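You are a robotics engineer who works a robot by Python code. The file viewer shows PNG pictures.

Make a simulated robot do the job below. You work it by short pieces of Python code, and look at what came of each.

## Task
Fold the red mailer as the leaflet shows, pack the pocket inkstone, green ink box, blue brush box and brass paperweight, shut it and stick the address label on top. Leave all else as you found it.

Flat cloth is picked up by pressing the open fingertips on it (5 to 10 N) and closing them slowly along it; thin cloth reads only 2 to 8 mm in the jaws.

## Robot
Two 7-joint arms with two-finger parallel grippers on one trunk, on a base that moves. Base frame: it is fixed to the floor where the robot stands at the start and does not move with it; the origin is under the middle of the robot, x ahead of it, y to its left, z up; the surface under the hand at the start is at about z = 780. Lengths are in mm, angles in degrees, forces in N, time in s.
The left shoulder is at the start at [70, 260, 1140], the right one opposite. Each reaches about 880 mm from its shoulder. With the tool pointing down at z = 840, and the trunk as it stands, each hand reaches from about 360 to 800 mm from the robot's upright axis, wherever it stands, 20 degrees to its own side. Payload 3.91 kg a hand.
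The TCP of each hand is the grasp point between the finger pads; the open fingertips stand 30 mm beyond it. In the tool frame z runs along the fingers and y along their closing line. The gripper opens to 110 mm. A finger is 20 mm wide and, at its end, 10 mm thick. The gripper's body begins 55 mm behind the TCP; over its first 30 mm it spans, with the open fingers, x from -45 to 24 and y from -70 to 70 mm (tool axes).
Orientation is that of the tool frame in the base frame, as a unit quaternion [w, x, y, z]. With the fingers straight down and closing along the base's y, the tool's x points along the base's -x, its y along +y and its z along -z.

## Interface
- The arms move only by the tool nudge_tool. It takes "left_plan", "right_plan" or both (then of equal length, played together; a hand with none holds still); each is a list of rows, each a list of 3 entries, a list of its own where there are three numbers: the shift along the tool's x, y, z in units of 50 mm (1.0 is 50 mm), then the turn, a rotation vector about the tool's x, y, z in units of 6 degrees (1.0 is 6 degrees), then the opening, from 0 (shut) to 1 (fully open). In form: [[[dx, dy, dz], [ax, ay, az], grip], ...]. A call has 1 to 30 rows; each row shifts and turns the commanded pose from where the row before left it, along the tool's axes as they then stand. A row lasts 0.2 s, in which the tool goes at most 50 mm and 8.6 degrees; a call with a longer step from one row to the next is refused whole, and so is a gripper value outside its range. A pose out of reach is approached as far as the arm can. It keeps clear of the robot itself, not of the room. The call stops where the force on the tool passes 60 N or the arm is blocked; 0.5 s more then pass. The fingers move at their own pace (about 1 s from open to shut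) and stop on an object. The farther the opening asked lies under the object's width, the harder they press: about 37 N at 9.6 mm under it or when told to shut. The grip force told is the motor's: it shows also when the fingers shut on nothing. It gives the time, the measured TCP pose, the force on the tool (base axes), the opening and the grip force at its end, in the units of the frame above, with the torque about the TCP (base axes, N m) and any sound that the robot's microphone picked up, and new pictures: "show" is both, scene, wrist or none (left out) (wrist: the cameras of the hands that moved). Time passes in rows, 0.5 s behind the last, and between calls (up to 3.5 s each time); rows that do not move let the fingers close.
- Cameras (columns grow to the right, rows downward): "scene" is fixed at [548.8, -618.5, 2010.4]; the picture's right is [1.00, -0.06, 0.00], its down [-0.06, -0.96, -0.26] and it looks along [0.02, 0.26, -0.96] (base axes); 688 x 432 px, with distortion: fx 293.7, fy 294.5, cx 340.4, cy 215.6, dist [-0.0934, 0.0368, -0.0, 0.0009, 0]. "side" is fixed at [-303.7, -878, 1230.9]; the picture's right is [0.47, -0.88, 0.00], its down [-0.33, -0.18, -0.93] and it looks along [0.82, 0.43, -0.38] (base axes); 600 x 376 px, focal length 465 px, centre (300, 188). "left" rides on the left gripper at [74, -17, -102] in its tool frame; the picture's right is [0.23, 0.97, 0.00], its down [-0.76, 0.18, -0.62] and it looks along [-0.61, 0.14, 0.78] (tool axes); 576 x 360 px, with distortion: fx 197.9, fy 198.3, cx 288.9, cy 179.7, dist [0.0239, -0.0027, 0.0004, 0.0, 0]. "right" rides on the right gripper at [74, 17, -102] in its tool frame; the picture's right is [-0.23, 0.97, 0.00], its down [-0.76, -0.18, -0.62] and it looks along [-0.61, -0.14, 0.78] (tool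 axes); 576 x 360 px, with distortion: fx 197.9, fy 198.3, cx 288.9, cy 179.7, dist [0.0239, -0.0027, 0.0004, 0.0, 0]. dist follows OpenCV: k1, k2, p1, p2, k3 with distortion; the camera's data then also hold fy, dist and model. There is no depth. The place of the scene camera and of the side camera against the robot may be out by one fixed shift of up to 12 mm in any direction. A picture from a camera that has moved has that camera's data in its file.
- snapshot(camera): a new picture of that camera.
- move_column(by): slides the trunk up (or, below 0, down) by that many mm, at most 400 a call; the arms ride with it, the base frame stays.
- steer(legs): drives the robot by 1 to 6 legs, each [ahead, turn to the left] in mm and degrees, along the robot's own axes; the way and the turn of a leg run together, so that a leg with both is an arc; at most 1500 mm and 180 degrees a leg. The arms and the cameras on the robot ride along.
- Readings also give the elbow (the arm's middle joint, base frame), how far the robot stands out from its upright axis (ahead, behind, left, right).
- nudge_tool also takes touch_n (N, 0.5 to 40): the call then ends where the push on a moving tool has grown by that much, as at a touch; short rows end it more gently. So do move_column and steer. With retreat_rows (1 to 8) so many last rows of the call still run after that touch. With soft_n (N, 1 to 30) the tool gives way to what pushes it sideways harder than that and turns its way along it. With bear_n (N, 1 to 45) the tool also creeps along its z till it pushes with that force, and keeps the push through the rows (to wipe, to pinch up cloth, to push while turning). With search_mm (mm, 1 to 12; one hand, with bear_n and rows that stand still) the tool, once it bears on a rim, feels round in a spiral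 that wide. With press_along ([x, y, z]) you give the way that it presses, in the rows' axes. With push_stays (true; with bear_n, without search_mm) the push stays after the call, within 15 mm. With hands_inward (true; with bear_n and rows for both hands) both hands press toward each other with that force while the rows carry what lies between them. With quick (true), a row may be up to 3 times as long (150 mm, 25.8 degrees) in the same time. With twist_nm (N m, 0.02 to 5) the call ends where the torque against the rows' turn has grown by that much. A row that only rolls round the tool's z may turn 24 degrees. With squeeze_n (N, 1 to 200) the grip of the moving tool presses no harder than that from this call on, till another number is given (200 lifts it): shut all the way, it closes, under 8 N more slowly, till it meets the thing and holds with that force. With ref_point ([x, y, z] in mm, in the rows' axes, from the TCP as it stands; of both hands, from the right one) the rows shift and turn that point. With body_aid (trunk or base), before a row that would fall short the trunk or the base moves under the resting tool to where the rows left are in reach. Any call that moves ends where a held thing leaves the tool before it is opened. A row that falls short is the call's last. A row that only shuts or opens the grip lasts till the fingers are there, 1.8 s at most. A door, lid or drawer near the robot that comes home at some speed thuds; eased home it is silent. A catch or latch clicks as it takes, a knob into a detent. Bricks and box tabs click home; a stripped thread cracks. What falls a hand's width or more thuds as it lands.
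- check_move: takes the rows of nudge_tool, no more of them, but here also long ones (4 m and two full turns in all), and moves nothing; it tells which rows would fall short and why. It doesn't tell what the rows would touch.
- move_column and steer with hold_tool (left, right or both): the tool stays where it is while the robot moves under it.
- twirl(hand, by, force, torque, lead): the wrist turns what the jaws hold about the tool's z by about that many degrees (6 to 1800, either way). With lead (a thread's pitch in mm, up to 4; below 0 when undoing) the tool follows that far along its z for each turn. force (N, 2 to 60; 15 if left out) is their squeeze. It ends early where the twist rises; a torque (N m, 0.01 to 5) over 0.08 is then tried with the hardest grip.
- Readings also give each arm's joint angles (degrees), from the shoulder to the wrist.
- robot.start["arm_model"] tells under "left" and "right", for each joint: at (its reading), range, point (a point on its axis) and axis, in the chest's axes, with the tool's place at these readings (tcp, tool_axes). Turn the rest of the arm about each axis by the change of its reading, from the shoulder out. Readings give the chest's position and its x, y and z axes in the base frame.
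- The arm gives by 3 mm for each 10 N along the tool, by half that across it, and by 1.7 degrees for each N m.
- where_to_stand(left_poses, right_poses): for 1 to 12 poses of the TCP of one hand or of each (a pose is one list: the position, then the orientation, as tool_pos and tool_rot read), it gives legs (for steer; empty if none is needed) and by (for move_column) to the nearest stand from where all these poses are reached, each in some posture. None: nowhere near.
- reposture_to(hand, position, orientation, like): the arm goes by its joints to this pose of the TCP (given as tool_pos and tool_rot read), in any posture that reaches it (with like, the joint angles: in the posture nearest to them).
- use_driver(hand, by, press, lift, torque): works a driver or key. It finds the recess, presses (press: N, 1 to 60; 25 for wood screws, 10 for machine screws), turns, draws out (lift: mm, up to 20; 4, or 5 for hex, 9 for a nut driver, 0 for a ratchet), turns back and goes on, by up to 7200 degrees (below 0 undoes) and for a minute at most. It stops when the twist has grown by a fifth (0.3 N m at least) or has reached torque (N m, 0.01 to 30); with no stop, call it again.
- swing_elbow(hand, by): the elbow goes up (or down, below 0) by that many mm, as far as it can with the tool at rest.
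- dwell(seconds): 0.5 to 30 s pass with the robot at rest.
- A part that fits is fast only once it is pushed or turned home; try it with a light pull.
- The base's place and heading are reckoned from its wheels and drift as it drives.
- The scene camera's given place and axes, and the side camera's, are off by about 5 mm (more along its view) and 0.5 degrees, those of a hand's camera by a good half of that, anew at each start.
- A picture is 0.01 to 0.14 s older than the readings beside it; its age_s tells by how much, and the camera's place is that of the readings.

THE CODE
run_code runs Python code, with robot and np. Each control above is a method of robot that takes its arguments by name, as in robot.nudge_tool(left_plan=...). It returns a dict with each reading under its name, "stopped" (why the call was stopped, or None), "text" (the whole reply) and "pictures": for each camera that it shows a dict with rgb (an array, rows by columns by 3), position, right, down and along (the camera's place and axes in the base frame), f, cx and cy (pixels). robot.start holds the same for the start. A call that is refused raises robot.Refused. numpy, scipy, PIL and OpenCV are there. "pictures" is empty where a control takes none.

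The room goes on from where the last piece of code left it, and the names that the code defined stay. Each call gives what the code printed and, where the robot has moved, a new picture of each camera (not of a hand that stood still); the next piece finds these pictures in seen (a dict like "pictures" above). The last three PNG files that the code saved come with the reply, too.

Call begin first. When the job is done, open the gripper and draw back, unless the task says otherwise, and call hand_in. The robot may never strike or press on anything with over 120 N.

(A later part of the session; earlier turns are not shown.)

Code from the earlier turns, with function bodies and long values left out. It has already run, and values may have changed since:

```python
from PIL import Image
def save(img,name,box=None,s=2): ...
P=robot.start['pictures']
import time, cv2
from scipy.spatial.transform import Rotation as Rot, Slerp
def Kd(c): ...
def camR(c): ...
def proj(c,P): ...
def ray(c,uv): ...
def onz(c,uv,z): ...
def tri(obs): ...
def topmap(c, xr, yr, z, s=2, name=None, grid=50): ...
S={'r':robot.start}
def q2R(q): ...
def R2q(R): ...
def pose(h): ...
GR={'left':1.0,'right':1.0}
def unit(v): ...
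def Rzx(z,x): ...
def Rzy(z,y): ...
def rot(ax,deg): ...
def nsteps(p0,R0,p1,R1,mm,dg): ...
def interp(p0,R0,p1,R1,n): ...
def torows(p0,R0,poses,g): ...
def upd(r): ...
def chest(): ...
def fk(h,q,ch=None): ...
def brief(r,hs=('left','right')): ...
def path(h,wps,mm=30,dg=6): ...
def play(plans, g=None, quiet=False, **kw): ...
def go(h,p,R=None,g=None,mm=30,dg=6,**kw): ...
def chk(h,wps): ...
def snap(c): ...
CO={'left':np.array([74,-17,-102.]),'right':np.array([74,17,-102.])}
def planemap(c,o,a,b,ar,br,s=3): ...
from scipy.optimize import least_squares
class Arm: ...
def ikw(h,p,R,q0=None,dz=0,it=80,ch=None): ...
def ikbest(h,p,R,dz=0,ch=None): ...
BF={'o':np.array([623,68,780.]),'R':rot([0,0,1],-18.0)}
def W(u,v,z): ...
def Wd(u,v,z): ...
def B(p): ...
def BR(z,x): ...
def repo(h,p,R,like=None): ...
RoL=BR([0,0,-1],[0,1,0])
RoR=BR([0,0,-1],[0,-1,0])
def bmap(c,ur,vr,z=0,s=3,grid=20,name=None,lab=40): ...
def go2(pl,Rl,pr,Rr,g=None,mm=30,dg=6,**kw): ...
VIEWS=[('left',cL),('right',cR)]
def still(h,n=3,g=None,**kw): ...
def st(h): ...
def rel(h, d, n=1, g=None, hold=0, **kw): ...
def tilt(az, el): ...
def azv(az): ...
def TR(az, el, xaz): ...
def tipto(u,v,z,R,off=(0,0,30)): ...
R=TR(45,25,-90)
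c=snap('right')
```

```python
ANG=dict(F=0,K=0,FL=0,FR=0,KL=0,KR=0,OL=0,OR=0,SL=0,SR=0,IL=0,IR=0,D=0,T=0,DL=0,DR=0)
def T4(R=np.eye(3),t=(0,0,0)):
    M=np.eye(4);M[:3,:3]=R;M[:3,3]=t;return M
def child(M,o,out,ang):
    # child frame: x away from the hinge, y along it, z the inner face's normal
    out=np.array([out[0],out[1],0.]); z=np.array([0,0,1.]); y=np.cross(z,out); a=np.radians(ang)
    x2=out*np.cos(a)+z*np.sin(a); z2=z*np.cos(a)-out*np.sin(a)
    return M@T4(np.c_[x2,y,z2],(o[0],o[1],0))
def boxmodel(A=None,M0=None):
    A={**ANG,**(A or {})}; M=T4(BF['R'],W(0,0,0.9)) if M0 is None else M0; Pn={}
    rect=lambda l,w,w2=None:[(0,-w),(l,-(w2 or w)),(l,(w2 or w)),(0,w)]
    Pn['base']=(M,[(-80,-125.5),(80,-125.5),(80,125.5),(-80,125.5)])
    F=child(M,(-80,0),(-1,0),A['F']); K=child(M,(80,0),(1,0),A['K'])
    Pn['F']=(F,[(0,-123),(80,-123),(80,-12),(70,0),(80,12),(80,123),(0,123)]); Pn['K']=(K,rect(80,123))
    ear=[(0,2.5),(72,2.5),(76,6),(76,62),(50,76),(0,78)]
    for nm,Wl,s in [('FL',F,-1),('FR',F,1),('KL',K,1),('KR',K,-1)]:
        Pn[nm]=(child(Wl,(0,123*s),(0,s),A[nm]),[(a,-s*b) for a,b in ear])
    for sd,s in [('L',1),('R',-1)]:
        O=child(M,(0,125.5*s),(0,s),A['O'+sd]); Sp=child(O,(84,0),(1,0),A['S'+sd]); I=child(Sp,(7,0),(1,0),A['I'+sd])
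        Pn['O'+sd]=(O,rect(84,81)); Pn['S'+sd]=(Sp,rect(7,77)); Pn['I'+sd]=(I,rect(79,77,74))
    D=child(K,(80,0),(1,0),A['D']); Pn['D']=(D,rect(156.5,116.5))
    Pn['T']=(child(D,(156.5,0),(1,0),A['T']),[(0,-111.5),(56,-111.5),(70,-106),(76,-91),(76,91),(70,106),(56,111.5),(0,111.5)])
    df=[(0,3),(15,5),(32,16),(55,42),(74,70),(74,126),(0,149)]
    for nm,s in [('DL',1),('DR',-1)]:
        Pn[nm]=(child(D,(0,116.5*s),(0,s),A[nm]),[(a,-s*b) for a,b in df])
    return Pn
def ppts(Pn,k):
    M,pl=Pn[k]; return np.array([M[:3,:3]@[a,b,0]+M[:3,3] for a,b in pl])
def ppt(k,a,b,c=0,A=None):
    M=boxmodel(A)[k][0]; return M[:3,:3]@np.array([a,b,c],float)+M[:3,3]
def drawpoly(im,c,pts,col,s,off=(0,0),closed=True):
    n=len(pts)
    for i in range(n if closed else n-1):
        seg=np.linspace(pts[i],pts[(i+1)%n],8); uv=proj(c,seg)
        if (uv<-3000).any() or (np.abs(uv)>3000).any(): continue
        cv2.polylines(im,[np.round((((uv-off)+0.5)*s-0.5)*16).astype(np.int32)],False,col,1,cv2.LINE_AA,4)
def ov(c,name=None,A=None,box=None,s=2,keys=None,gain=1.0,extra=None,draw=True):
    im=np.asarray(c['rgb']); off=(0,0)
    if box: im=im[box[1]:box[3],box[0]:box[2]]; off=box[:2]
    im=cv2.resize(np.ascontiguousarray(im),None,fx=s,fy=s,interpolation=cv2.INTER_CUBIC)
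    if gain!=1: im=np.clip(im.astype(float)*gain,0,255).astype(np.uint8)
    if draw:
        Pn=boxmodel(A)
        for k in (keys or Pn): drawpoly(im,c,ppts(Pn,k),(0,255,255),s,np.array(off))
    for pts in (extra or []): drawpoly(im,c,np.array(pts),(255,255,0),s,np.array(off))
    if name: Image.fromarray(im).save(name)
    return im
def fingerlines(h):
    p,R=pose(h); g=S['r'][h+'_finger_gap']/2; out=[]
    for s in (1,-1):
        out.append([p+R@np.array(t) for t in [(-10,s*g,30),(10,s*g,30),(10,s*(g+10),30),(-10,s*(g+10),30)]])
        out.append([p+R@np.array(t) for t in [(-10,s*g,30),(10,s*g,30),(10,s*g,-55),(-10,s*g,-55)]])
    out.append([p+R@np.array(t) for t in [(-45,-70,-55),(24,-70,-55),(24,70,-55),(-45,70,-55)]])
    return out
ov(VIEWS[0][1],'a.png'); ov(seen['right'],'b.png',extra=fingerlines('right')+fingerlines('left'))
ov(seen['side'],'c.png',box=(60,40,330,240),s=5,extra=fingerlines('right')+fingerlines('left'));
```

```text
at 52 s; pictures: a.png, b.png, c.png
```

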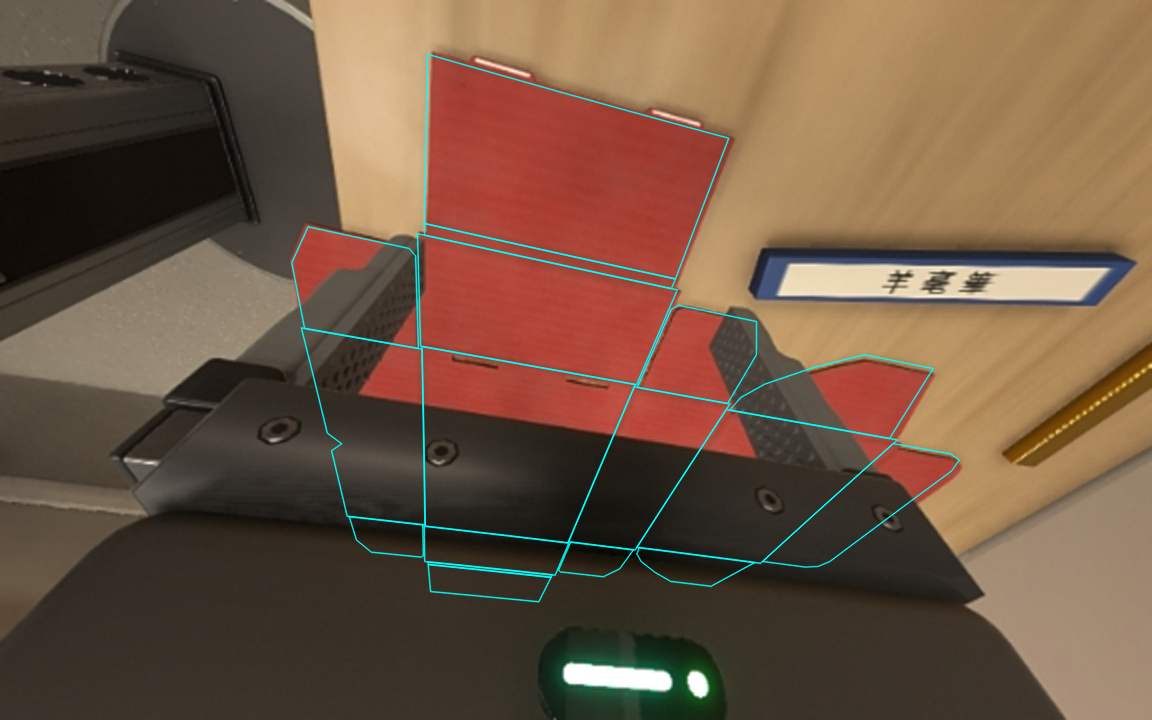

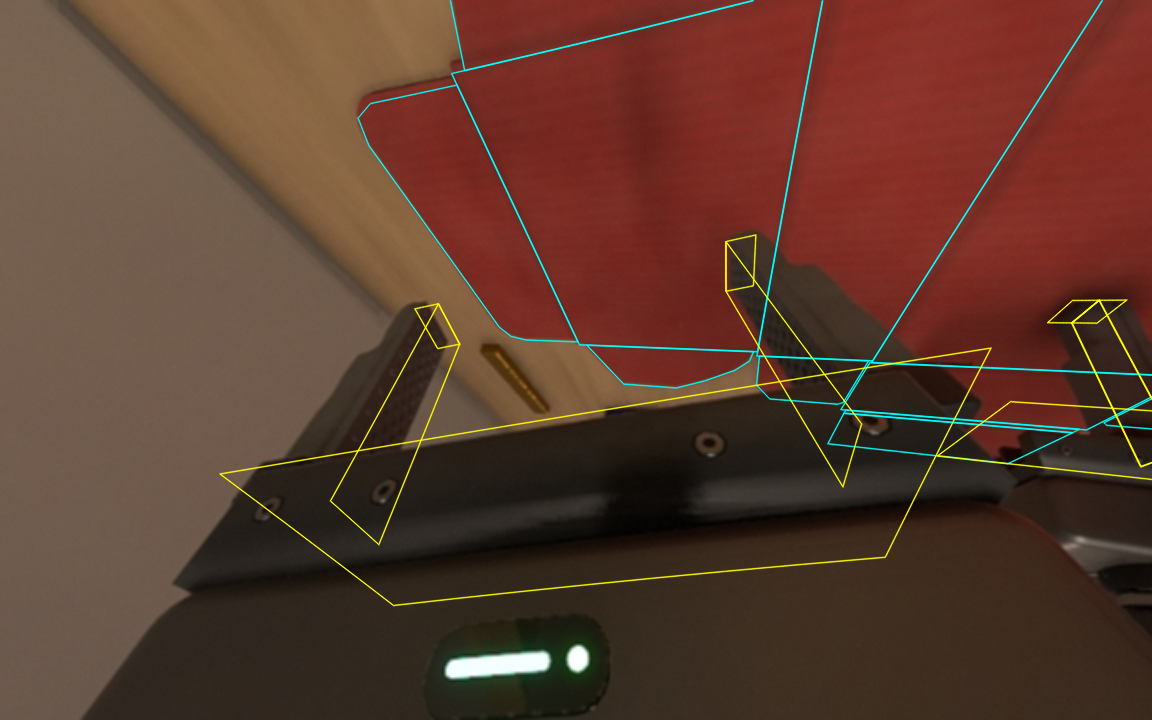

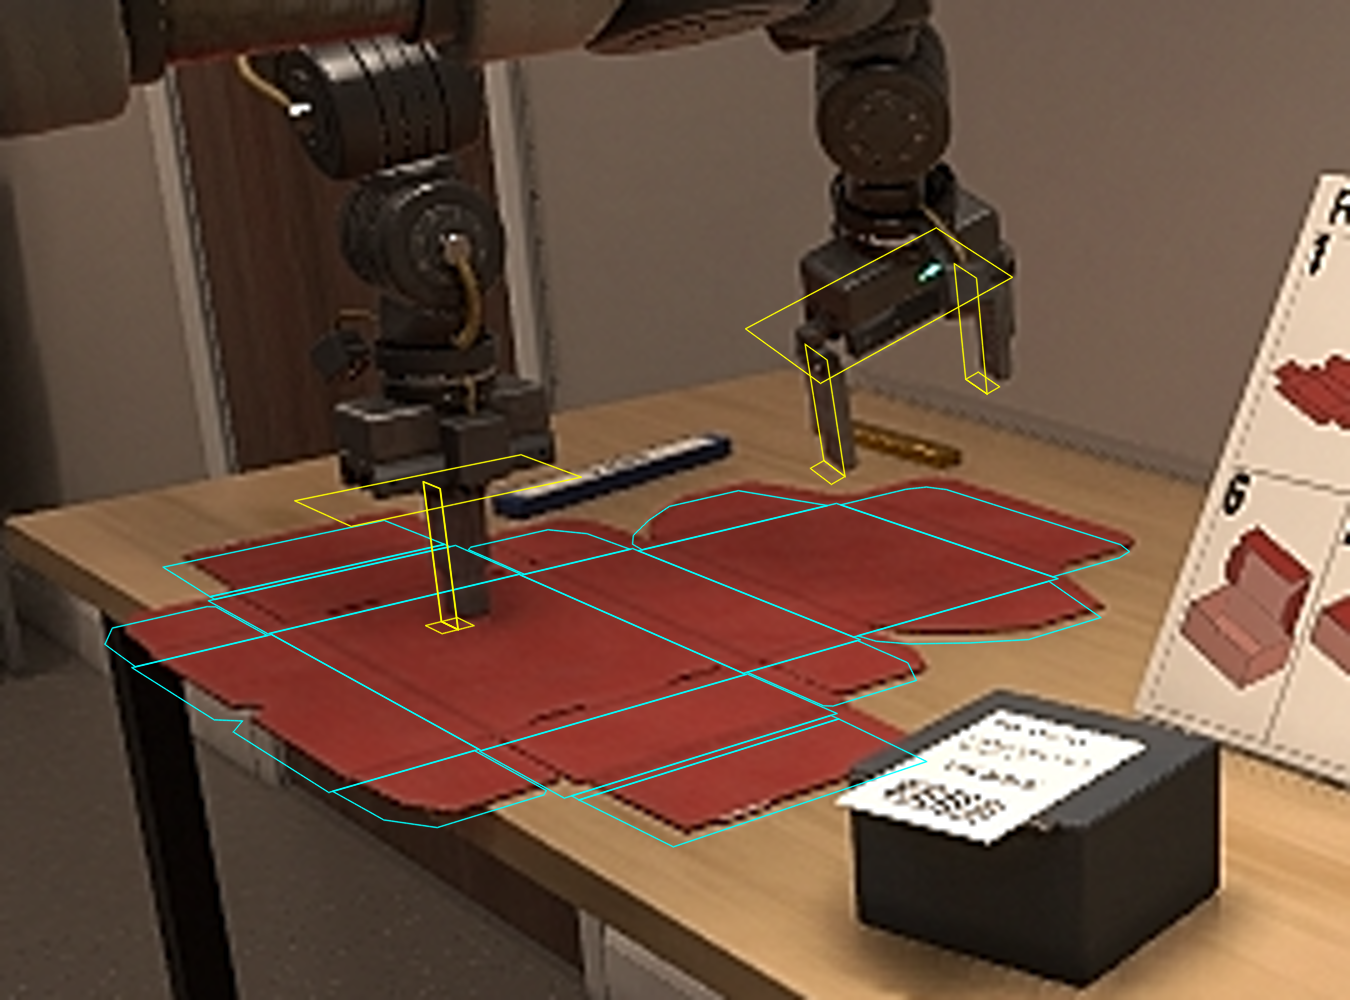

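```python
from scipy.ndimage import map_coordinates, gaussian_filter
def redness(rgb):
    f=np.asarray(rgb,float)+3; return np.clip((f[...,0]-f[...,1])/(f[...,0]+f[...,1]),0,1)
def adjcam(c,x):
    d=dict(c); Q=Rot.from_rotvec(x[:3]).as_matrix()
    for k in ('right','down','along'): d[k]=Q@c[k]
    d['position']=c['position']+x[3:]; return d
def outline():
    Pn=boxmodel(); E=[]
    sel={'F':[1,4],'FL':[2,3,4],'FR':[2,3,4],'KL':[2,3],'KR':[2,3],'IL':[0,2,1],'IR':[0,2,1],'T':[0,3,6],'DL':[2,3,4,5],'DR':[2,3,4,5]}
    for k,ii in sel.items():
        p=ppts(Pn,k); cen=p.mean(0)
        for i in ii:
            a,b=p[i],p[(i+1)%len(p)]; n=max(2,int(np.linalg.norm(b-a)/12))
            for t in np.linspace(0.2,0.8,n): E.append((a+(b-a)*t,unit(b-a),cen))
    return E
def calib(c):
    E=outline(); X=np.array([e[0] for e in E]); Tn=np.array([e[1] for e in E]); Cn=np.array([e[2] for e in E])
    red=gaussian_filter(redness(c['rgb']),0.5); x=np.zeros(6)
    for it,rg in enumerate([7,5,3,2,2]):
        d=adjcam(c,x); uv=proj(d,X); t=proj(d,X+Tn)-uv; t/=np.linalg.norm(t,axis=1,keepdims=True); n=np.c_[t[:,1],-t[:,0]]
        n*=np.sign(((uv-proj(d,Cn))*n).sum(1))[:,None]
        ss=np.arange(-rg,rg+.01,0.1); Q=uv[:,None]+ss[None,:,None]*n[:,None]
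        val=map_coordinates(red,[Q[...,1],Q[...,0]],order=3); g=-np.gradient(val,axis=1); j=g.argmax(1); ok=(g.max(1)>0.006)&(j>0)&(j<len(ss)-1)
        tg=uv+ss[j][:,None]*n
        f=lambda x: np.r_[((proj(adjcam(c,x),X)-tg)*n).sum(1)[ok]/0.5,x[:3]/0.01,x[3:]/15]
        o=least_squares(f,x,loss='soft_l1',x_scale=[.01]*3+[10]*3); x=o.x
    print(np.round(np.degrees(x[:3]),2),np.round(x[3:],1),ok.sum(),len(ok),np.median(np.abs(o.fun[:-6]))*0.5)
    return x
CAL={k:calib(P[k]) for k in ('scene','side')}
def fx(k,c=None):
    return adjcam(c if c is not None else snap(k),CAL[k])
ov(fx('side',seen['side']),'a.png',box=(60,40,330,240),s=5,extra=fingerlines('right')+fingerlines('left'))
ov(fx('scene',P['scene']),'b.png',box=(280,70,460,230),s=6);
```

```text
[-0.05 -0.11 -0.03] [-14.5 -11.6  -5.7] 149 149 0.10499904689051834
[-0.12  0.09  0.14] [-3.6  2.7 -1.3] 141 149 0.2069705762749104
at 52 s; pictures: a.png, b.png
```

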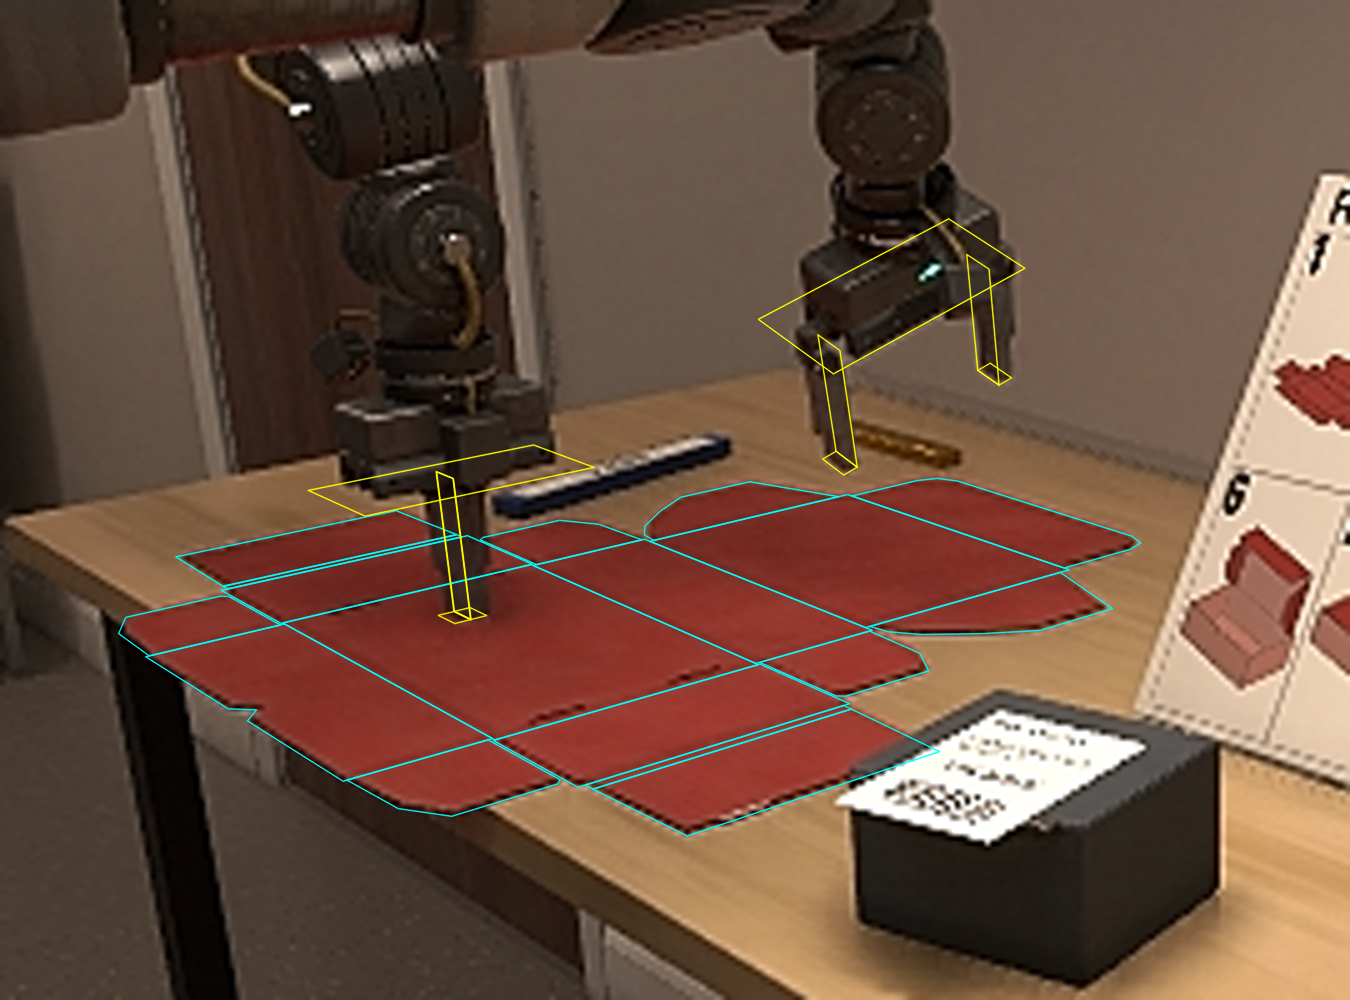

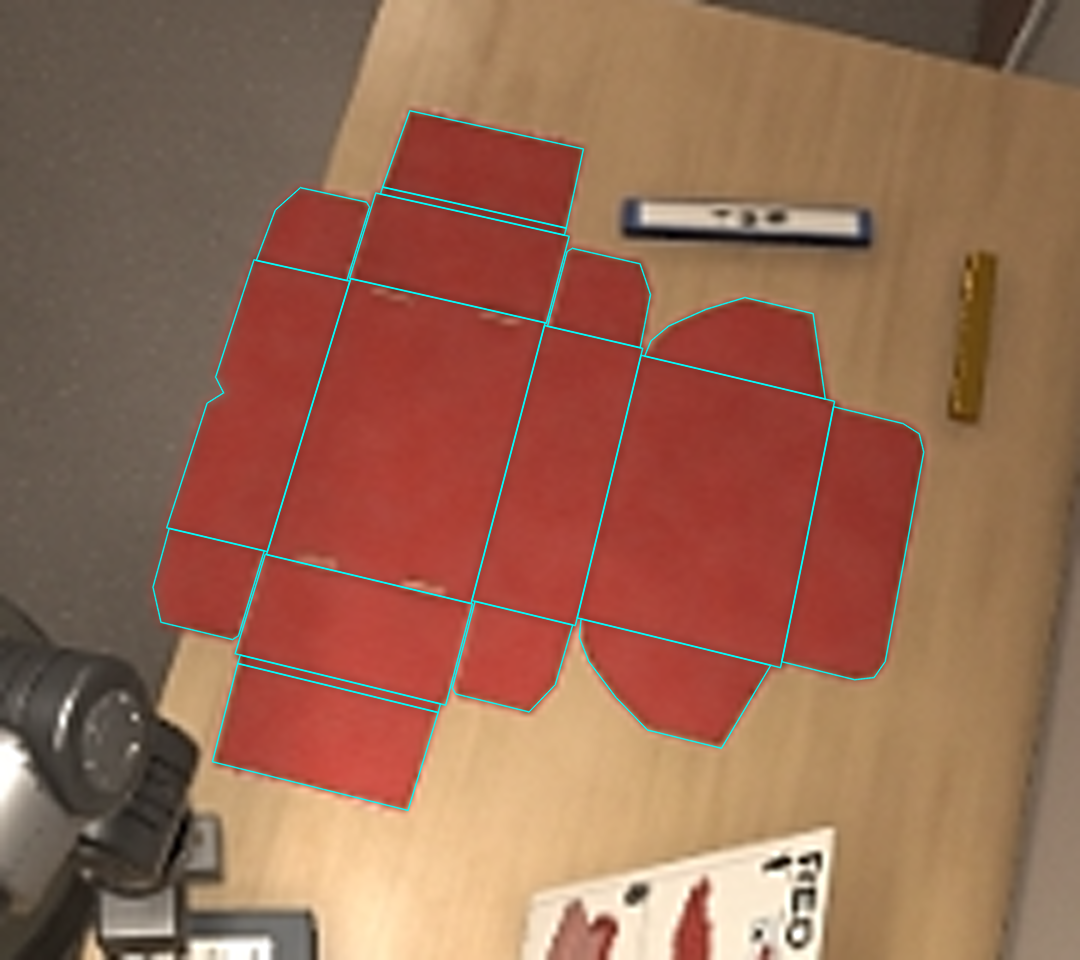

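```python
def column(by,hold=None):
    kw={'hold_tool':hold} if hold else {}
    r=upd(robot.move_column(by=float(by),**kw)); print('column',r['stopped'],r['chest position'],r['trunk travel left (down, up)']); return r
rel('left',(0,0,25),n=2)
go('right',W(20,-200,170),RoR,g=0.0)
column(160,'both'); st('left');st('right')
go('left',W(25,30,45),RoL,g=0.45); 
rel('left',(0,0,-20),n=7,touch_n=2); rel('left',(0,0,-5),n=2,hold=3); st('left')
Rf=TR(0,35,0)
sc,q,pts=ikbest('right',tipto(-180,-70,-30,Rf),Rf); print(sc,np.round(q),np.round(B(pts[3])))
for t in [(-190,-70,90),(-150,-70,0),(-50,-70,40)]:
    q2,e,m,pts=ikw('right',tipto(*t,Rf),Rf,q); print(np.round(q2),round(e,1),round(m))
```

```text
t=56.2 stopped=None
 right: p=[568.3, -142.8, 951.5] F=[0.2, 0.3, -0.9] M=[0.0, 0.0, -0.03] gap=0.0 gf=25.1 q=[116.3, 29.9, -117.6, 108.2, -69.9, 17.0, 75.8]
  err right [-0.3 -1.4  1.5] 0.3
column None [154.4, 236.0, 1301.9] [-813.0, 127.0]
left B [ 0.9 60.6 57.2] z [ 0.001  0.002 -1.   ] x [-0.005  1.     0.002] F [ 0.8  0.5 -0.8] gap 0.2
right B [  19.7 -200.3  168.8] z [ 0.003  0.    -1.   ] x [ 0.003 -1.    -0.   ] F [0.2 0.8 0.2] gap 0.0
t=60.7 stopped=None
 left: p=[644.7, 74.4, 826.3] F=[-0.8, 0.8, -0.2] M=[-0.01, 0.02, -0.02] gap=49.5 gf=0.1 q=[79.9, -9.3, -124.9, 64.2, -55.8, 4.6, 77.6]
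  err left [ 0.3 -1.4  1.3] 0.3
STOP stopped in row 6 (left hand): the force on the tool changed by as much as was asked; the commanded p
left B [25.6 30.6 32.4] z [ 0.  0. -1.] x [0.004 1.    0.   ] F [-1.4 -1.  11.9] gap 49.4
20.54142789837806 [  43.   20. -116.  115.  -25.  -94.  -41.] [-183. -333.  247.]
[  20.   25.  -79.  137.  -29. -112.  -73.] 0.0 3
[  37.   25. -101.  119.  -29.  -95.  -51.] 0.0 20
[ 27.  27. -73. 116. -15. -88. -90.] 0.0 27
at 63 s; pictures: scene, right, left, side
```

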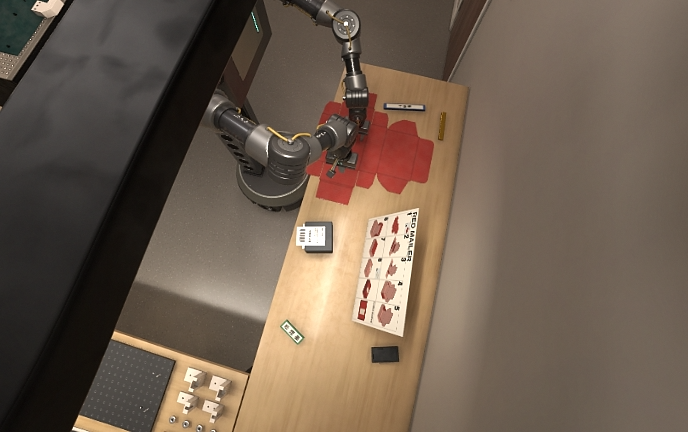

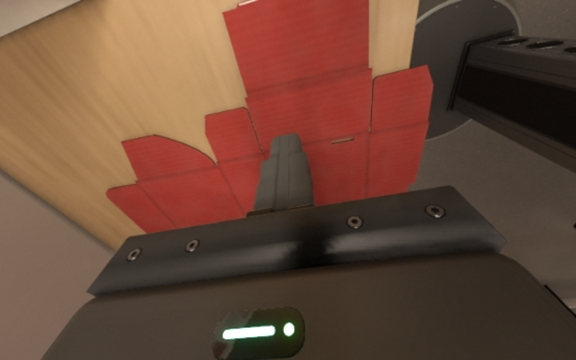

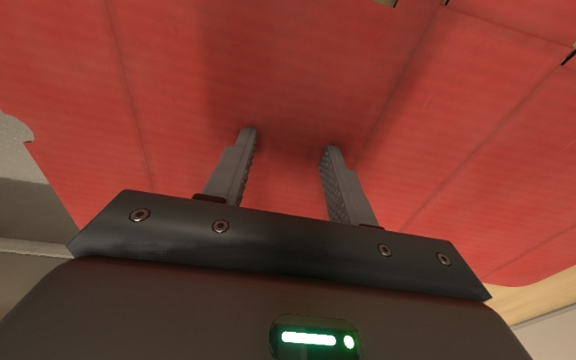

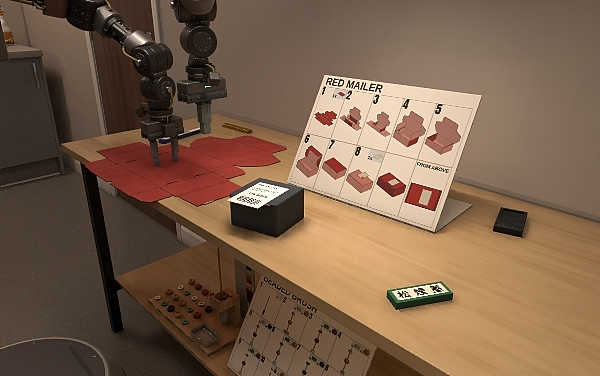

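```python
R1=TR(0,25,0)
wps=[(W(-60,-190,130),R1),(tipto(-140,-110,50,Rf),Rf),(tipto(-190,-70,15,Rf),Rf),(tipto(-185,-70,-30,Rf),Rf)]
chk('right',wps)
q=S['r']['right_joint angles']
for p,R in wps:
    q,e,m,pts=ikw('right',p,R,q); print(np.round(q),round(e,1),round(m))
```

```text
right hand would fall short: row 6, 7, 8 (row 6: joint 3, 5 at its end (1 is at the shoulder); short by 53.0 mm and 4.0 degrees; another posture of the arm reaches the last pose; with body_aid the robot looks for a place from which the rows are in reach)
[  87.   28. -125.  128.  -64.  -49.    6.] 0.0 16
[  76.  -23. -147.  130.  -84.  -55.   99.] 144.7 0
[  66.  -23. -147.  122.  -84.  -49.  104.] 158.9 0
[  60.  -23. -147.  111.  -84.  -57.   89.] 143.4 0
at 63 s; pictures: scene, side
```

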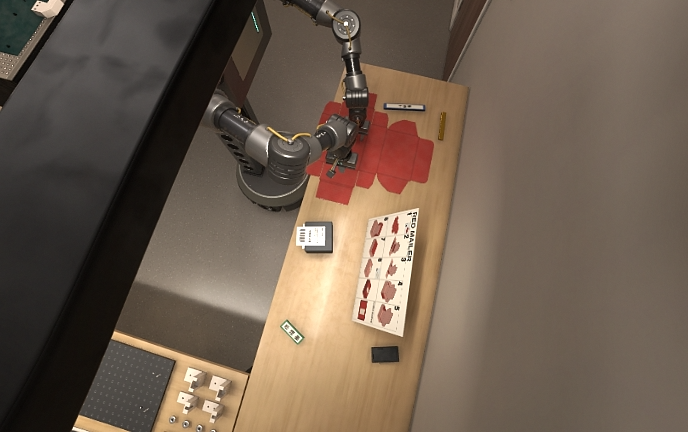

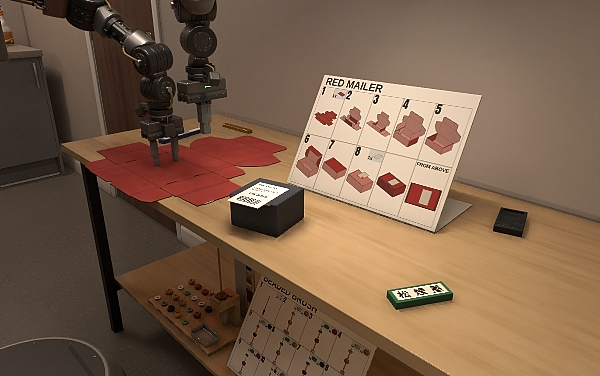

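```python
def preview(h,q1,n=8):
    q0=np.array(S['r'][h+'_joint angles'])
    for t in np.linspace(0,1,n+1):
        p,R,pts,_=fk(h,q0+(np.array(q1)-q0)*t); print(np.round(B(p+R[:,2]*30)),np.round(B(pts[5])),np.round(B(pts[3])))
p1=tipto(-100,-150,90,Rf)
q1,e,m,_=ikw('right',p1,Rf,[35,35,-90,125,-20,-95,-70]); print(np.round(q1),e,m)
preview('right',q1)
```

```text
[  24.   41.  -74.  135.   -2.  -92. -100.] 1.1702316482525e-09 9.452088833707393
[  21. -200.  141.] [  20. -200.  361.] [ -73. -379.  557.]
[   5. -138.  104.] [ -15. -175.  320.] [ -76. -388.  504.]
[-11. -84.  86.] [ -52. -155.  291.] [ -88. -397.  453.]
[-24. -45.  84.] [ -89. -139.  272.] [-107. -406.  405.]
[-32. -27.  90.] [-123. -130.  262.] [-133. -416.  362.]
[-38. -31.  97.] [-154. -126.  259.] [-165. -425.  324.]
[-48. -57. 100.] [-181. -129.  260.] [-202. -435.  292.]
[-67. -98.  97.] [-205. -137.  264.] [-243. -445.  268.]
[-100. -150.   90.] [-226. -150.  270.] [-287. -455.  250.]
at 63 s; pictures: none, as the robot has not moved
```

```python
from scipy.spatial import cKDTree
def boxpts(x,y,z,st=8):
    ax=[np.linspace(a,b,max(2,int(np.ceil((b-a)/st))+1)) for a,b in (x,y,z)]
    G=np.stack(np.meshgrid(*ax,indexing='ij'),-1).reshape(-1,3)
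    m=np.zeros(len(G),bool)
    for i,(a,b) in enumerate((x,y,z)): m|=np.isclose(G[:,i],a)|np.isclose(G[:,i],b)
    return G[m]
def cyl(r,z0,z1,st=10):
    return np.array([(r*np.cos(a),r*np.sin(a),z) for a in np.linspace(0,2*np.pi,int(2*np.pi*r/st),endpoint=False) for z in np.arange(z0,z1+1,st)])
_GP={}
def gpts(h,gap):
    key=(h,round(gap))
    if key not in _GP:
        g=gap/2; cy=CO[h][1]; parts={}
        parts['fa']=np.vstack([boxpts((-10,10),(g,g+10),(5,30),4),boxpts((-10,10),(g,g+15),(-55,5),5)])
        parts['fb']=parts['fa']*[1,-1,1]
        parts['body']=np.vstack([boxpts((-24,24),(-max(62,g+15),max(62,g+15)),(-95,-55),6),boxpts((-45,-24),(-20,20),(-95,-55),6),cyl(36,-150,-95),cyl(45,-235,-150)])
        parts['cam']=boxpts((58,92),(cy-18,cy+18),(-128,-92),8)
        _GP[key]=parts
    return _GP[key]
def gworld(h,p,R,gap,parts=('fa','fb','body','cam')):
    G=gpts(h,gap); return np.vstack([G[k] for k in parts])@R.T+p
def armpts(pts):
    # centre points and radii of forearm and wrist
    return np.vstack([np.linspace(pts[3],pts[4],8),np.linspace(pts[4],pts[5],3)]),np.r_[np.linspace(60,48,8),[48]*3]
def handclear(h,p,R,gap,pts=None,other=None):
    o='left' if h=='right' else 'right'
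    if other is None: other=(*pose(o),S['r'][o+'_finger_gap'],fk(o,S['r'][o+'_joint angles'])[2])
    A=gworld(h,p,R,gap); Bq=gworld(o,*other[:3]); tb=cKDTree(Bq); d=tb.query(A)[0].min()
    if other[3] is not None:
        c,rr=armpts(other[3]); d=min(d,(cKDTree(A).query(c)[0]-rr).min())
        if pts is not None:
            c2,r2=armpts(pts); d=min(d,(tb.query(c2)[0]-r2).min(),(np.linalg.norm(c[:,None]-c2[None],axis=2)-rr[:,None]-r2[None]).min())
    return d
def prevq(h,q1,q0=None,n=12):
    q0=np.array(S['r'][h+'_joint angles'] if q0 is None else q0); o=[]
    for t in np.linspace(0,1,n+1):
        p,R,pts,_=fk(h,q0+(np.array(q1)-q0)*t); G=B(gworld(h,p,R,S['r'][h+'_finger_gap']))
        o.append([handclear(h,p,R,S['r'][h+'_finger_gap'],pts),G[:,2].min(),G[:,0].min(),G[:,0].max(),G[:,1].min(),G[:,1].max()])
    o=np.array(o); print('clear',round(o[:,0].min()),'zmin',round(o[:,1].min()),'u',round(o[:,2].min()),round(o[:,3].max()),'v',round(o[:,4].min()),round(o[:,5].max()))
    return o
go('right',W(-40,-270,170),TR(0,30,0))
p1=W(-60,-270,150)
q1,e,m,_=ikw('right',p1,Rf,[35,35,-90,125,-20,-95,-70]); print(np.round(q1),e,m)
prevq('right',q1);
```

```text
t=68.0 stopped=None
 right: p=[491.4, -189.7, 947.8] F=[0.0, 0.0, 0.4] M=[0.03, 0.01, 0.01] gap=0.0 gf=25.6 q=[89.5, 48.2, -122.6, 130.2, -54.0, -49.9, -18.7]
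  err right [ 1.5 -0.2 -2.2] 0.3
[  -4.   14.  -15.  132.   48.  -92. -172.] 106.64903014102705 0.0
clear -25 zmin 117 u -232 64 v -352 15
at 68 s; pictures: scene, right, side
```

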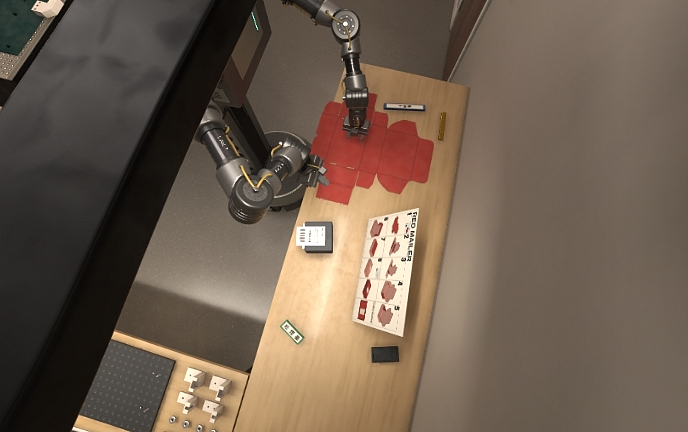

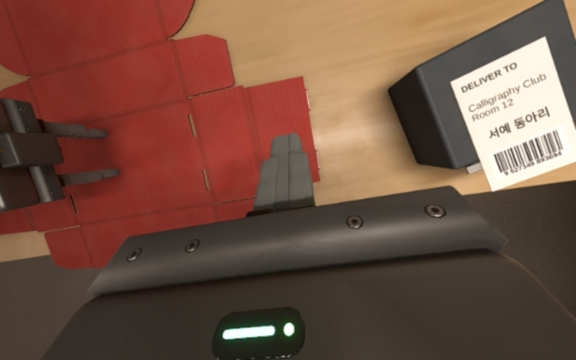

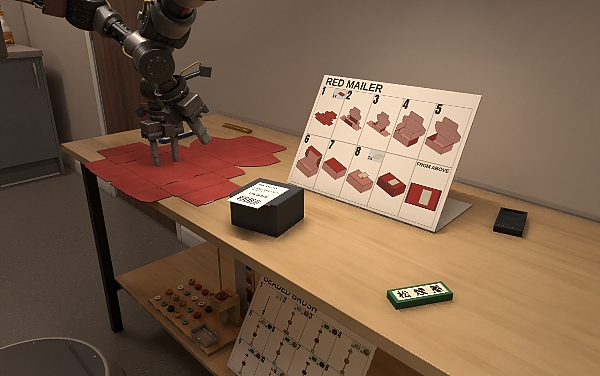

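```python
for t in [(-195,-80,30),(-195,-110,30),(-150,-110,50)]:
    p1=tipto(*t,Rf)
    q1,e,m,_=ikw('right',p1,Rf,[43,20,-116,115,-25,-94,-41]); print(np.round(q1),round(e,1),m)
    prevq('right',q1);
```

```text
[  33.   27. -100.  127.  -30. -103.  -51.] 0.0 11.899238025121875
clear 133 zmin 24 u -384 -5 v -331 -18
[  34.   31. -100.  129.  -35. -101.  -46.] 0.0 13.819810045735906
clear 148 zmin 24 u -384 -5 v -331 -48
[ 33.  34. -92. 130. -25. -97. -63.] 0.0 14.22257863824737
clear 130 zmin 44 u -339 -5 v -331 -48
at 68 s; pictures: none, as the robot has not moved
```

```python
p1=tipto(-195,-80,35,Rf)
q1,e,m,_=ikw('right',p1,Rf,[43,20,-116,115,-25,-94,-41])
repo('right',p1,Rf,q1)
def fold_tip(th,v=-70):
    a=np.radians(th); zx=np.array([np.sin(np.radians(35)),-np.cos(np.radians(35))]); xx=np.array([-zx[1],zx[0]])
    d=np.array([-np.cos(a),np.sin(a)]); n=np.array([np.sin(a),np.cos(a)])
    if th<=55: t=np.array([-80,0.9])+80*d+22*zx-10*xx-1*n
    else: t=np.array([-80,0.9])+58*d-10*xx-1*n
    return (t[0],v,t[1])
print([np.round(fold_tip(t)) for t in (0,20,40,55,60,90,120)])
wps=[(tipto(-195,-70,-35,Rf),Rf)]+[(tipto(*fold_tip(t),Rf),Rf) for t in (-8,0,20,40,55,70,90,110,130)]
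chk('right',wps)
```

```text
t=70.5 stopped=None
 right: p=[385.3, 44.5, 840.0] F=[0.2, -0.2, 0.7] M=[0.0, 0.03, 0.01] gap=0.0 gf=25.1 q=[32.5, 26.6, -99.6, 128.0, -28.6, -104.0, -53.2]
[array([-156.,  -70.,  -24.]), array([-151.,  -70.,    4.]), array([-137.,  -70.,   28.]), array([-122.,  -70.,   42.]), array([-118.,  -70.,   45.]), array([-89., -70.,  53.]), array([-60., -70.,  46.])]
every row is in reach
at 71 s; pictures: scene, right, side
```

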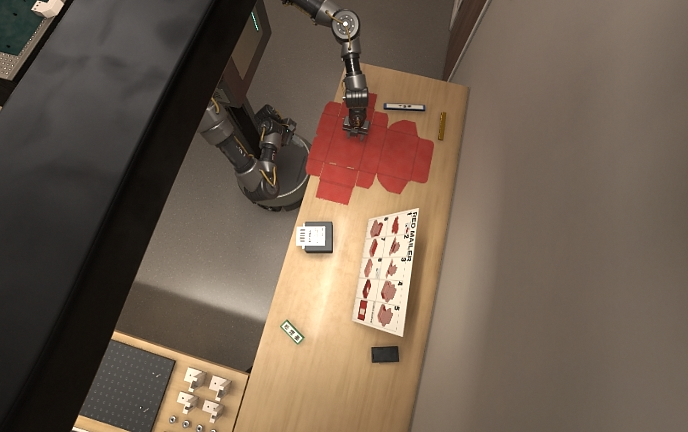

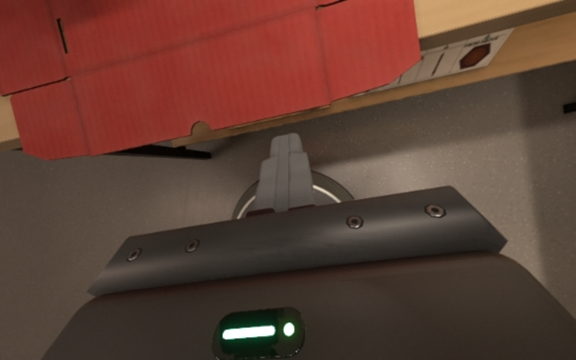

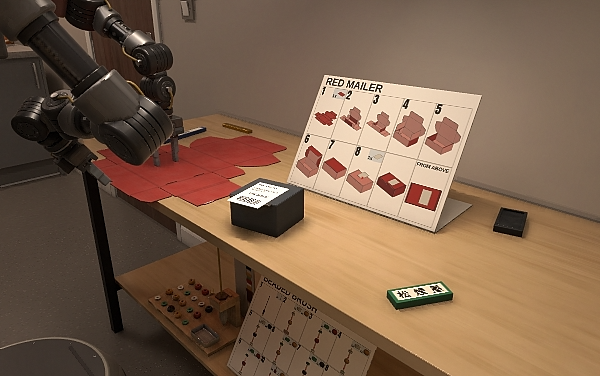

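```python
def mv(h,wps,mm=10,dg=4,hold=0,g=None,**kw):
    ps=path(h,wps,mm,dg); ps+= [ps[-1]]*hold
    r=play({h:ps},g,quiet=True,**kw); 
    p,R=pose(h); e=B(p)-B(ps[-1][0]); ea=np.degrees(Rot.from_matrix(R.T@ps[-1][1]).magnitude())
    o='left' if h=='right' else 'right'
    Fh=BF['R'].T@np.array(r[h+'_wrist_force']); Fo=BF['R'].T@np.array(r[o+'_wrist_force'])
    extra=[l for l in r['text'].split('\n') if any(w in l for w in ('sound','heard','click','thud','short','microph'))]
    print(h[0],'tip',np.round(B(p+R[:,2]*30),1),'err',np.round(e,1),round(ea,1),'F',np.round(Fh,1),'Fo',np.round(Fo,1),'gap',r[h+'_finger_gap'],extra or '')
    return r
mv('right',[(tipto(-195,-70,-35,Rf),Rf),(tipto(-170,-70,-35,Rf),Rf)],mm=20,hold=4)
for t in (0,10,20,30,40,55):
    mv('right',[(tipto(*fold_tip(t),Rf),Rf)],mm=5,hold=5,touch_n=10)
ov(snap('left'),'a.png',{'F':55}); ov(snap('right'),'b.png',{'F':55});
```

```text
r tip [-171.2  -68.   -37.6] err [-1.2  2.1 -2.6] 0.1 F [ 0.6 -0.2  0.3] Fo [-0.7  0.8 11.1] gap 0.0 
r tip [-157.1  -70.4  -22.6] err [-1.5 -0.8  1.3] 0.6 F [-2.7 -0.  -0.8] Fo [ 0.9  0.1 11.6] gap 0.0 
r tip [-151.9  -69.9  -10. ] err [ 2.6  0.2 -0. ] 0.2 F [-5.2 -1.8 -1.3] Fo [ 1.6 -0.3 10.4] gap 0.0 
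r tip [-151.   -69.6    3.3] err [ 0.1  0.5 -0.2] 0.2 F [-3.5 -1.3 -2.8] Fo [ 2.1 -0.1 11.2] gap 0.0 
r tip [-144.3  -71.9   17.9] err [ 0.9 -1.8  1.5] 0.3 F [-2.3 -1.  -2.7] Fo [ 2.5 -1.5 11. ] gap 0.0 
r tip [-139.   -68.7   25.3] err [-1.6  1.4 -2.6] 0.3 F [-2.5 -0.9 -2. ] Fo [ 3.  -0.4 10.7] gap 0.0 
r tip [-121.6  -70.7   41.9] err [ 0.8 -0.8 -0.2] 0.4 F [-1.7  1.  -1.1] Fo [ 2.9 -0.4 12.1] gap 0.0
at 84 s; pictures: scene, right, side, a.png, b.png
```

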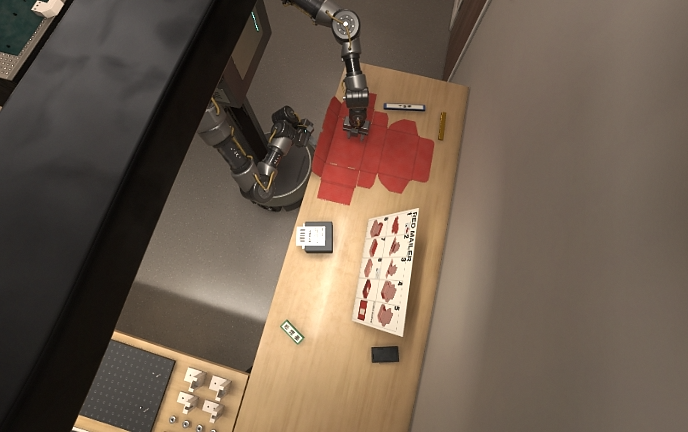

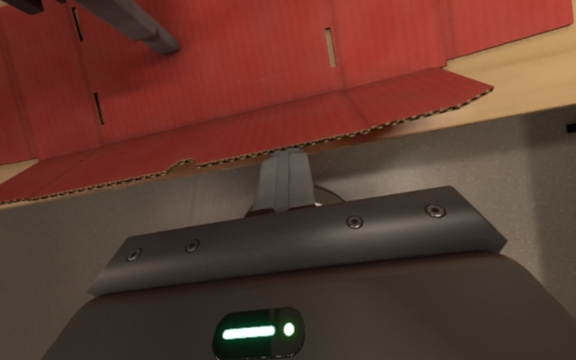

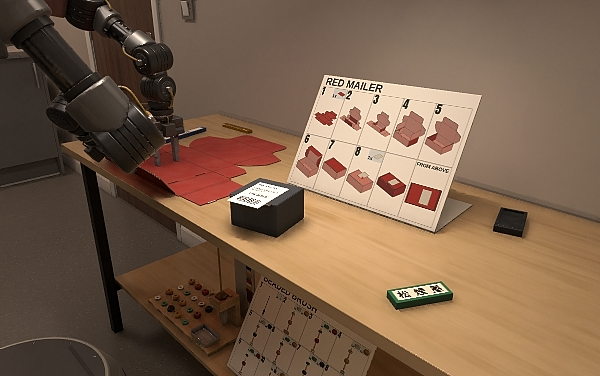

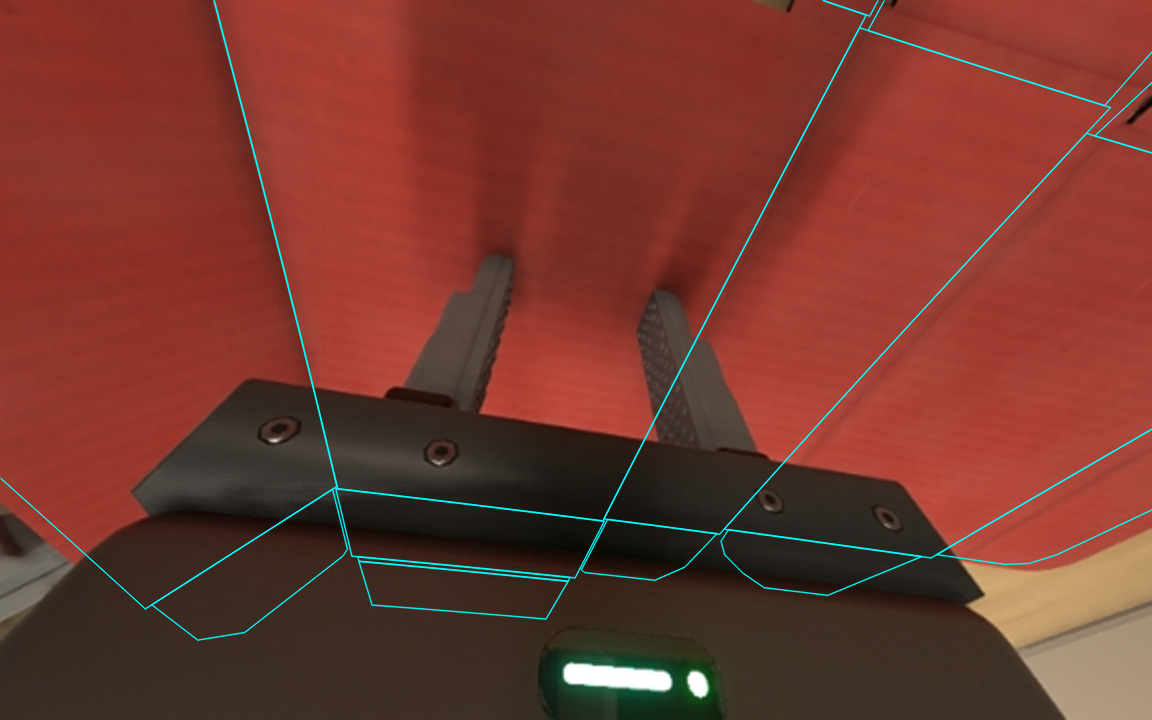

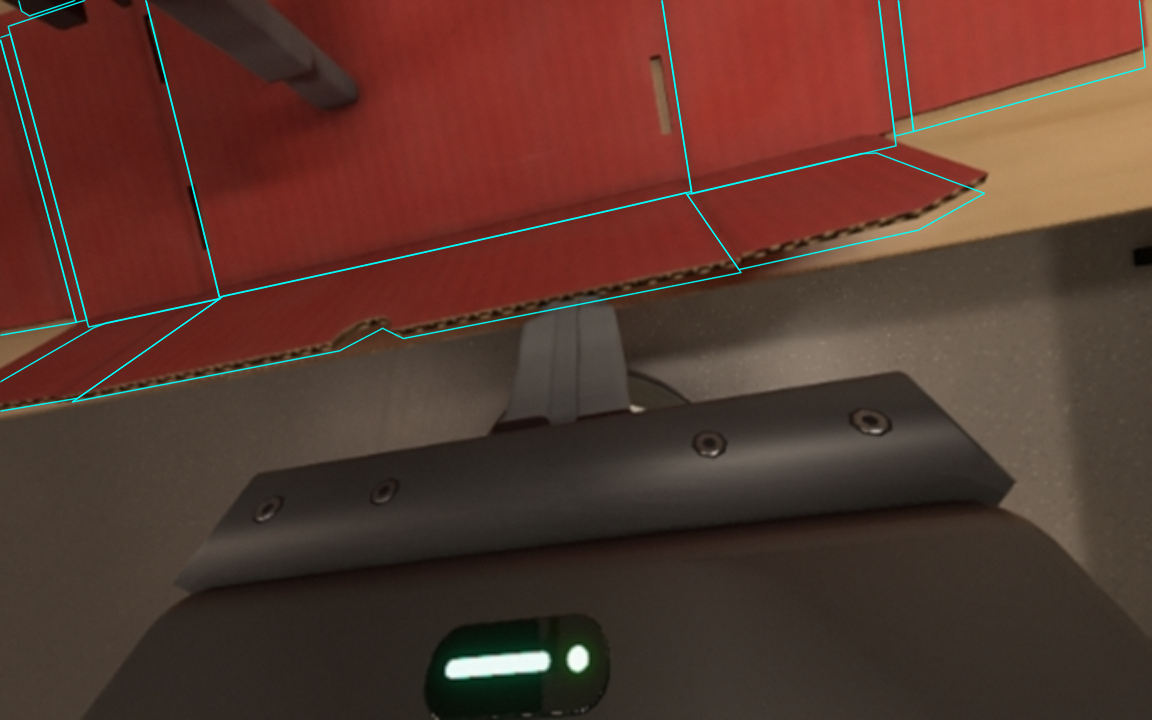

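```python
CMD={}
def cpose(h):
    if h in CMD: return CMD[h]
    return pose(h)
def path(h,wps,mm=30,dg=6):
    p0,R0=cpose(h); out=[]
    for p,R in wps:
        p=np.asarray(p,float); R=R0 if R is None else R
        out+=interp(p0,R0,p,R,nsteps(p0,R0,p,R,mm,dg)); p0,R0=p,R
    return out
def play(plans,g=None,quiet=False,**kw):
    n=max(len(v) for v in plans.values()); rows={}
    for h,v in plans.items():
        v=list(v)+[v[-1]]*(n-len(v))
        gg=GR[h] if (g is None or (isinstance(g,dict) and h not in g)) else (g[h] if isinstance(g,dict) else g)
        rows[h]=torows(*cpose(h),v,gg); GR[h]=rows[h][-1][2]
    for i in range(0,n,30):
        r=upd(robot.nudge_tool(**{h+'_plan':rows[h][i:i+30] for h in rows},**kw))
        bad=False
        for h,v in plans.items():
            tg=v[min(i+29,len(v)-1)]; p,R=pose(h)
            if np.linalg.norm(p-tg[0])>12 or np.degrees(Rot.from_matrix(R.T@tg[1]).magnitude())>4: bad=True
        if r['stopped'] or bad: break
    for h,v in plans.items():
        if r['stopped'] or bad or 'bear_n' in kw or 'soft_n' in kw: CMD.pop(h,None)
        else: CMD[h]=(np.array(v[-1][0]),np.array(v[-1][1]))
    if r['stopped']: print('STOP',r['stopped'][:110])
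    elif bad and 'bear_n' not in kw: print('SHORT',[l for l in r['text'].split('\n') if 'short' in l or 'reach' in l])
    if not quiet:
        brief(r,tuple(plans))
    return r
def rel(h,d,n=1,g=None,hold=0,**kw):
    p,R=cpose(h); ps=interp(p,R,p+Wd(*d),R,n); ps+=[ps[-1]]*hold
    return play({h:ps},g,quiet=True,**kw)
def repo(h,p,R,like=None):
    if like is None:
        sc,like,_=ikbest(h,p,R); print('margin',round(sc),np.round(like))
    r=upd(robot.reposture_to(hand=h,position=[float(x) for x in p],orientation=R2q(R),like=[float(x) for x in like])); CMD.pop(h,None)
    print(h,'repo',r['stopped'],np.round(B(pose(h)[0]),1),r[h+'_joint angles']); return r
def go2(pl,Rl,pr,Rr,g=None,mm=30,dg=6,**kw):
    (a,A),(b,Bm)=cpose('left'),cpose('right')
    Rl=A if Rl is None else Rl; Rr=Bm if Rr is None else Rr
    n=max(nsteps(a,A,pl,Rl,mm,dg),nsteps(b,Bm,pr,Rr,mm,dg))
    return play({'left':interp(a,A,pl,Rl,n),'right':interp(b,Bm,pr,Rr,n)},g,**kw)
rel('left',(0,0,-4),n=2,hold=3); st('left'); CMD.pop('left',None)
for t in (70,85,100):
    mv('right',[(tipto(*fold_tip(t),Rf)+Wd(3,0,0),Rf)],mm=5,hold=6,touch_n=10)
c100=snap('right')
mv('right',[(tipto(*fold_tip(t),Rf)+Wd(3,0,0),Rf) for t in (85,70,55)]+[(tipto(-160,-70,60,Rf),Rf)],mm=8,hold=6)
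ov(c100,'a.png',{'F':100}); ov(snap('right'),'b.png',{'F':70});
```

```text
left B [26.7 29.2 32.8] z [ 0.  0. -1.] x [-0.003  1.     0.   ] F [ 3.   0.5 19.2] gap 49.1
r tip [-106.7  -70.5   49. ] err [-0.7 -0.6 -0.3] 0.1 F [-4.2  0.  -1.4] Fo [ 2.6  0.1 17.7] gap 0.0 
r tip [-93.9 -71.4  55.2] err [-2.7 -1.5  2.4] 0.1 F [-4.3 -0.6 -0.7] Fo [ 4.   0.4 18.6] gap 0.0 
r tip [-77.6 -69.9  52.5] err [-1.5  0.1  0.1] 0.0 F [-3.7 -0.3  0.8] Fo [ 2.4  0.5 17.7] gap 0.0 
r tip [-159.7  -68.9   61.1] err [0.2 1.1 1. ] 0.3 F [-0.1 -0.1 -0.4] Fo [ 3.   0.  18.6] gap 0.0
at 96 s; pictures: scene, right, side, a.png, b.png
```

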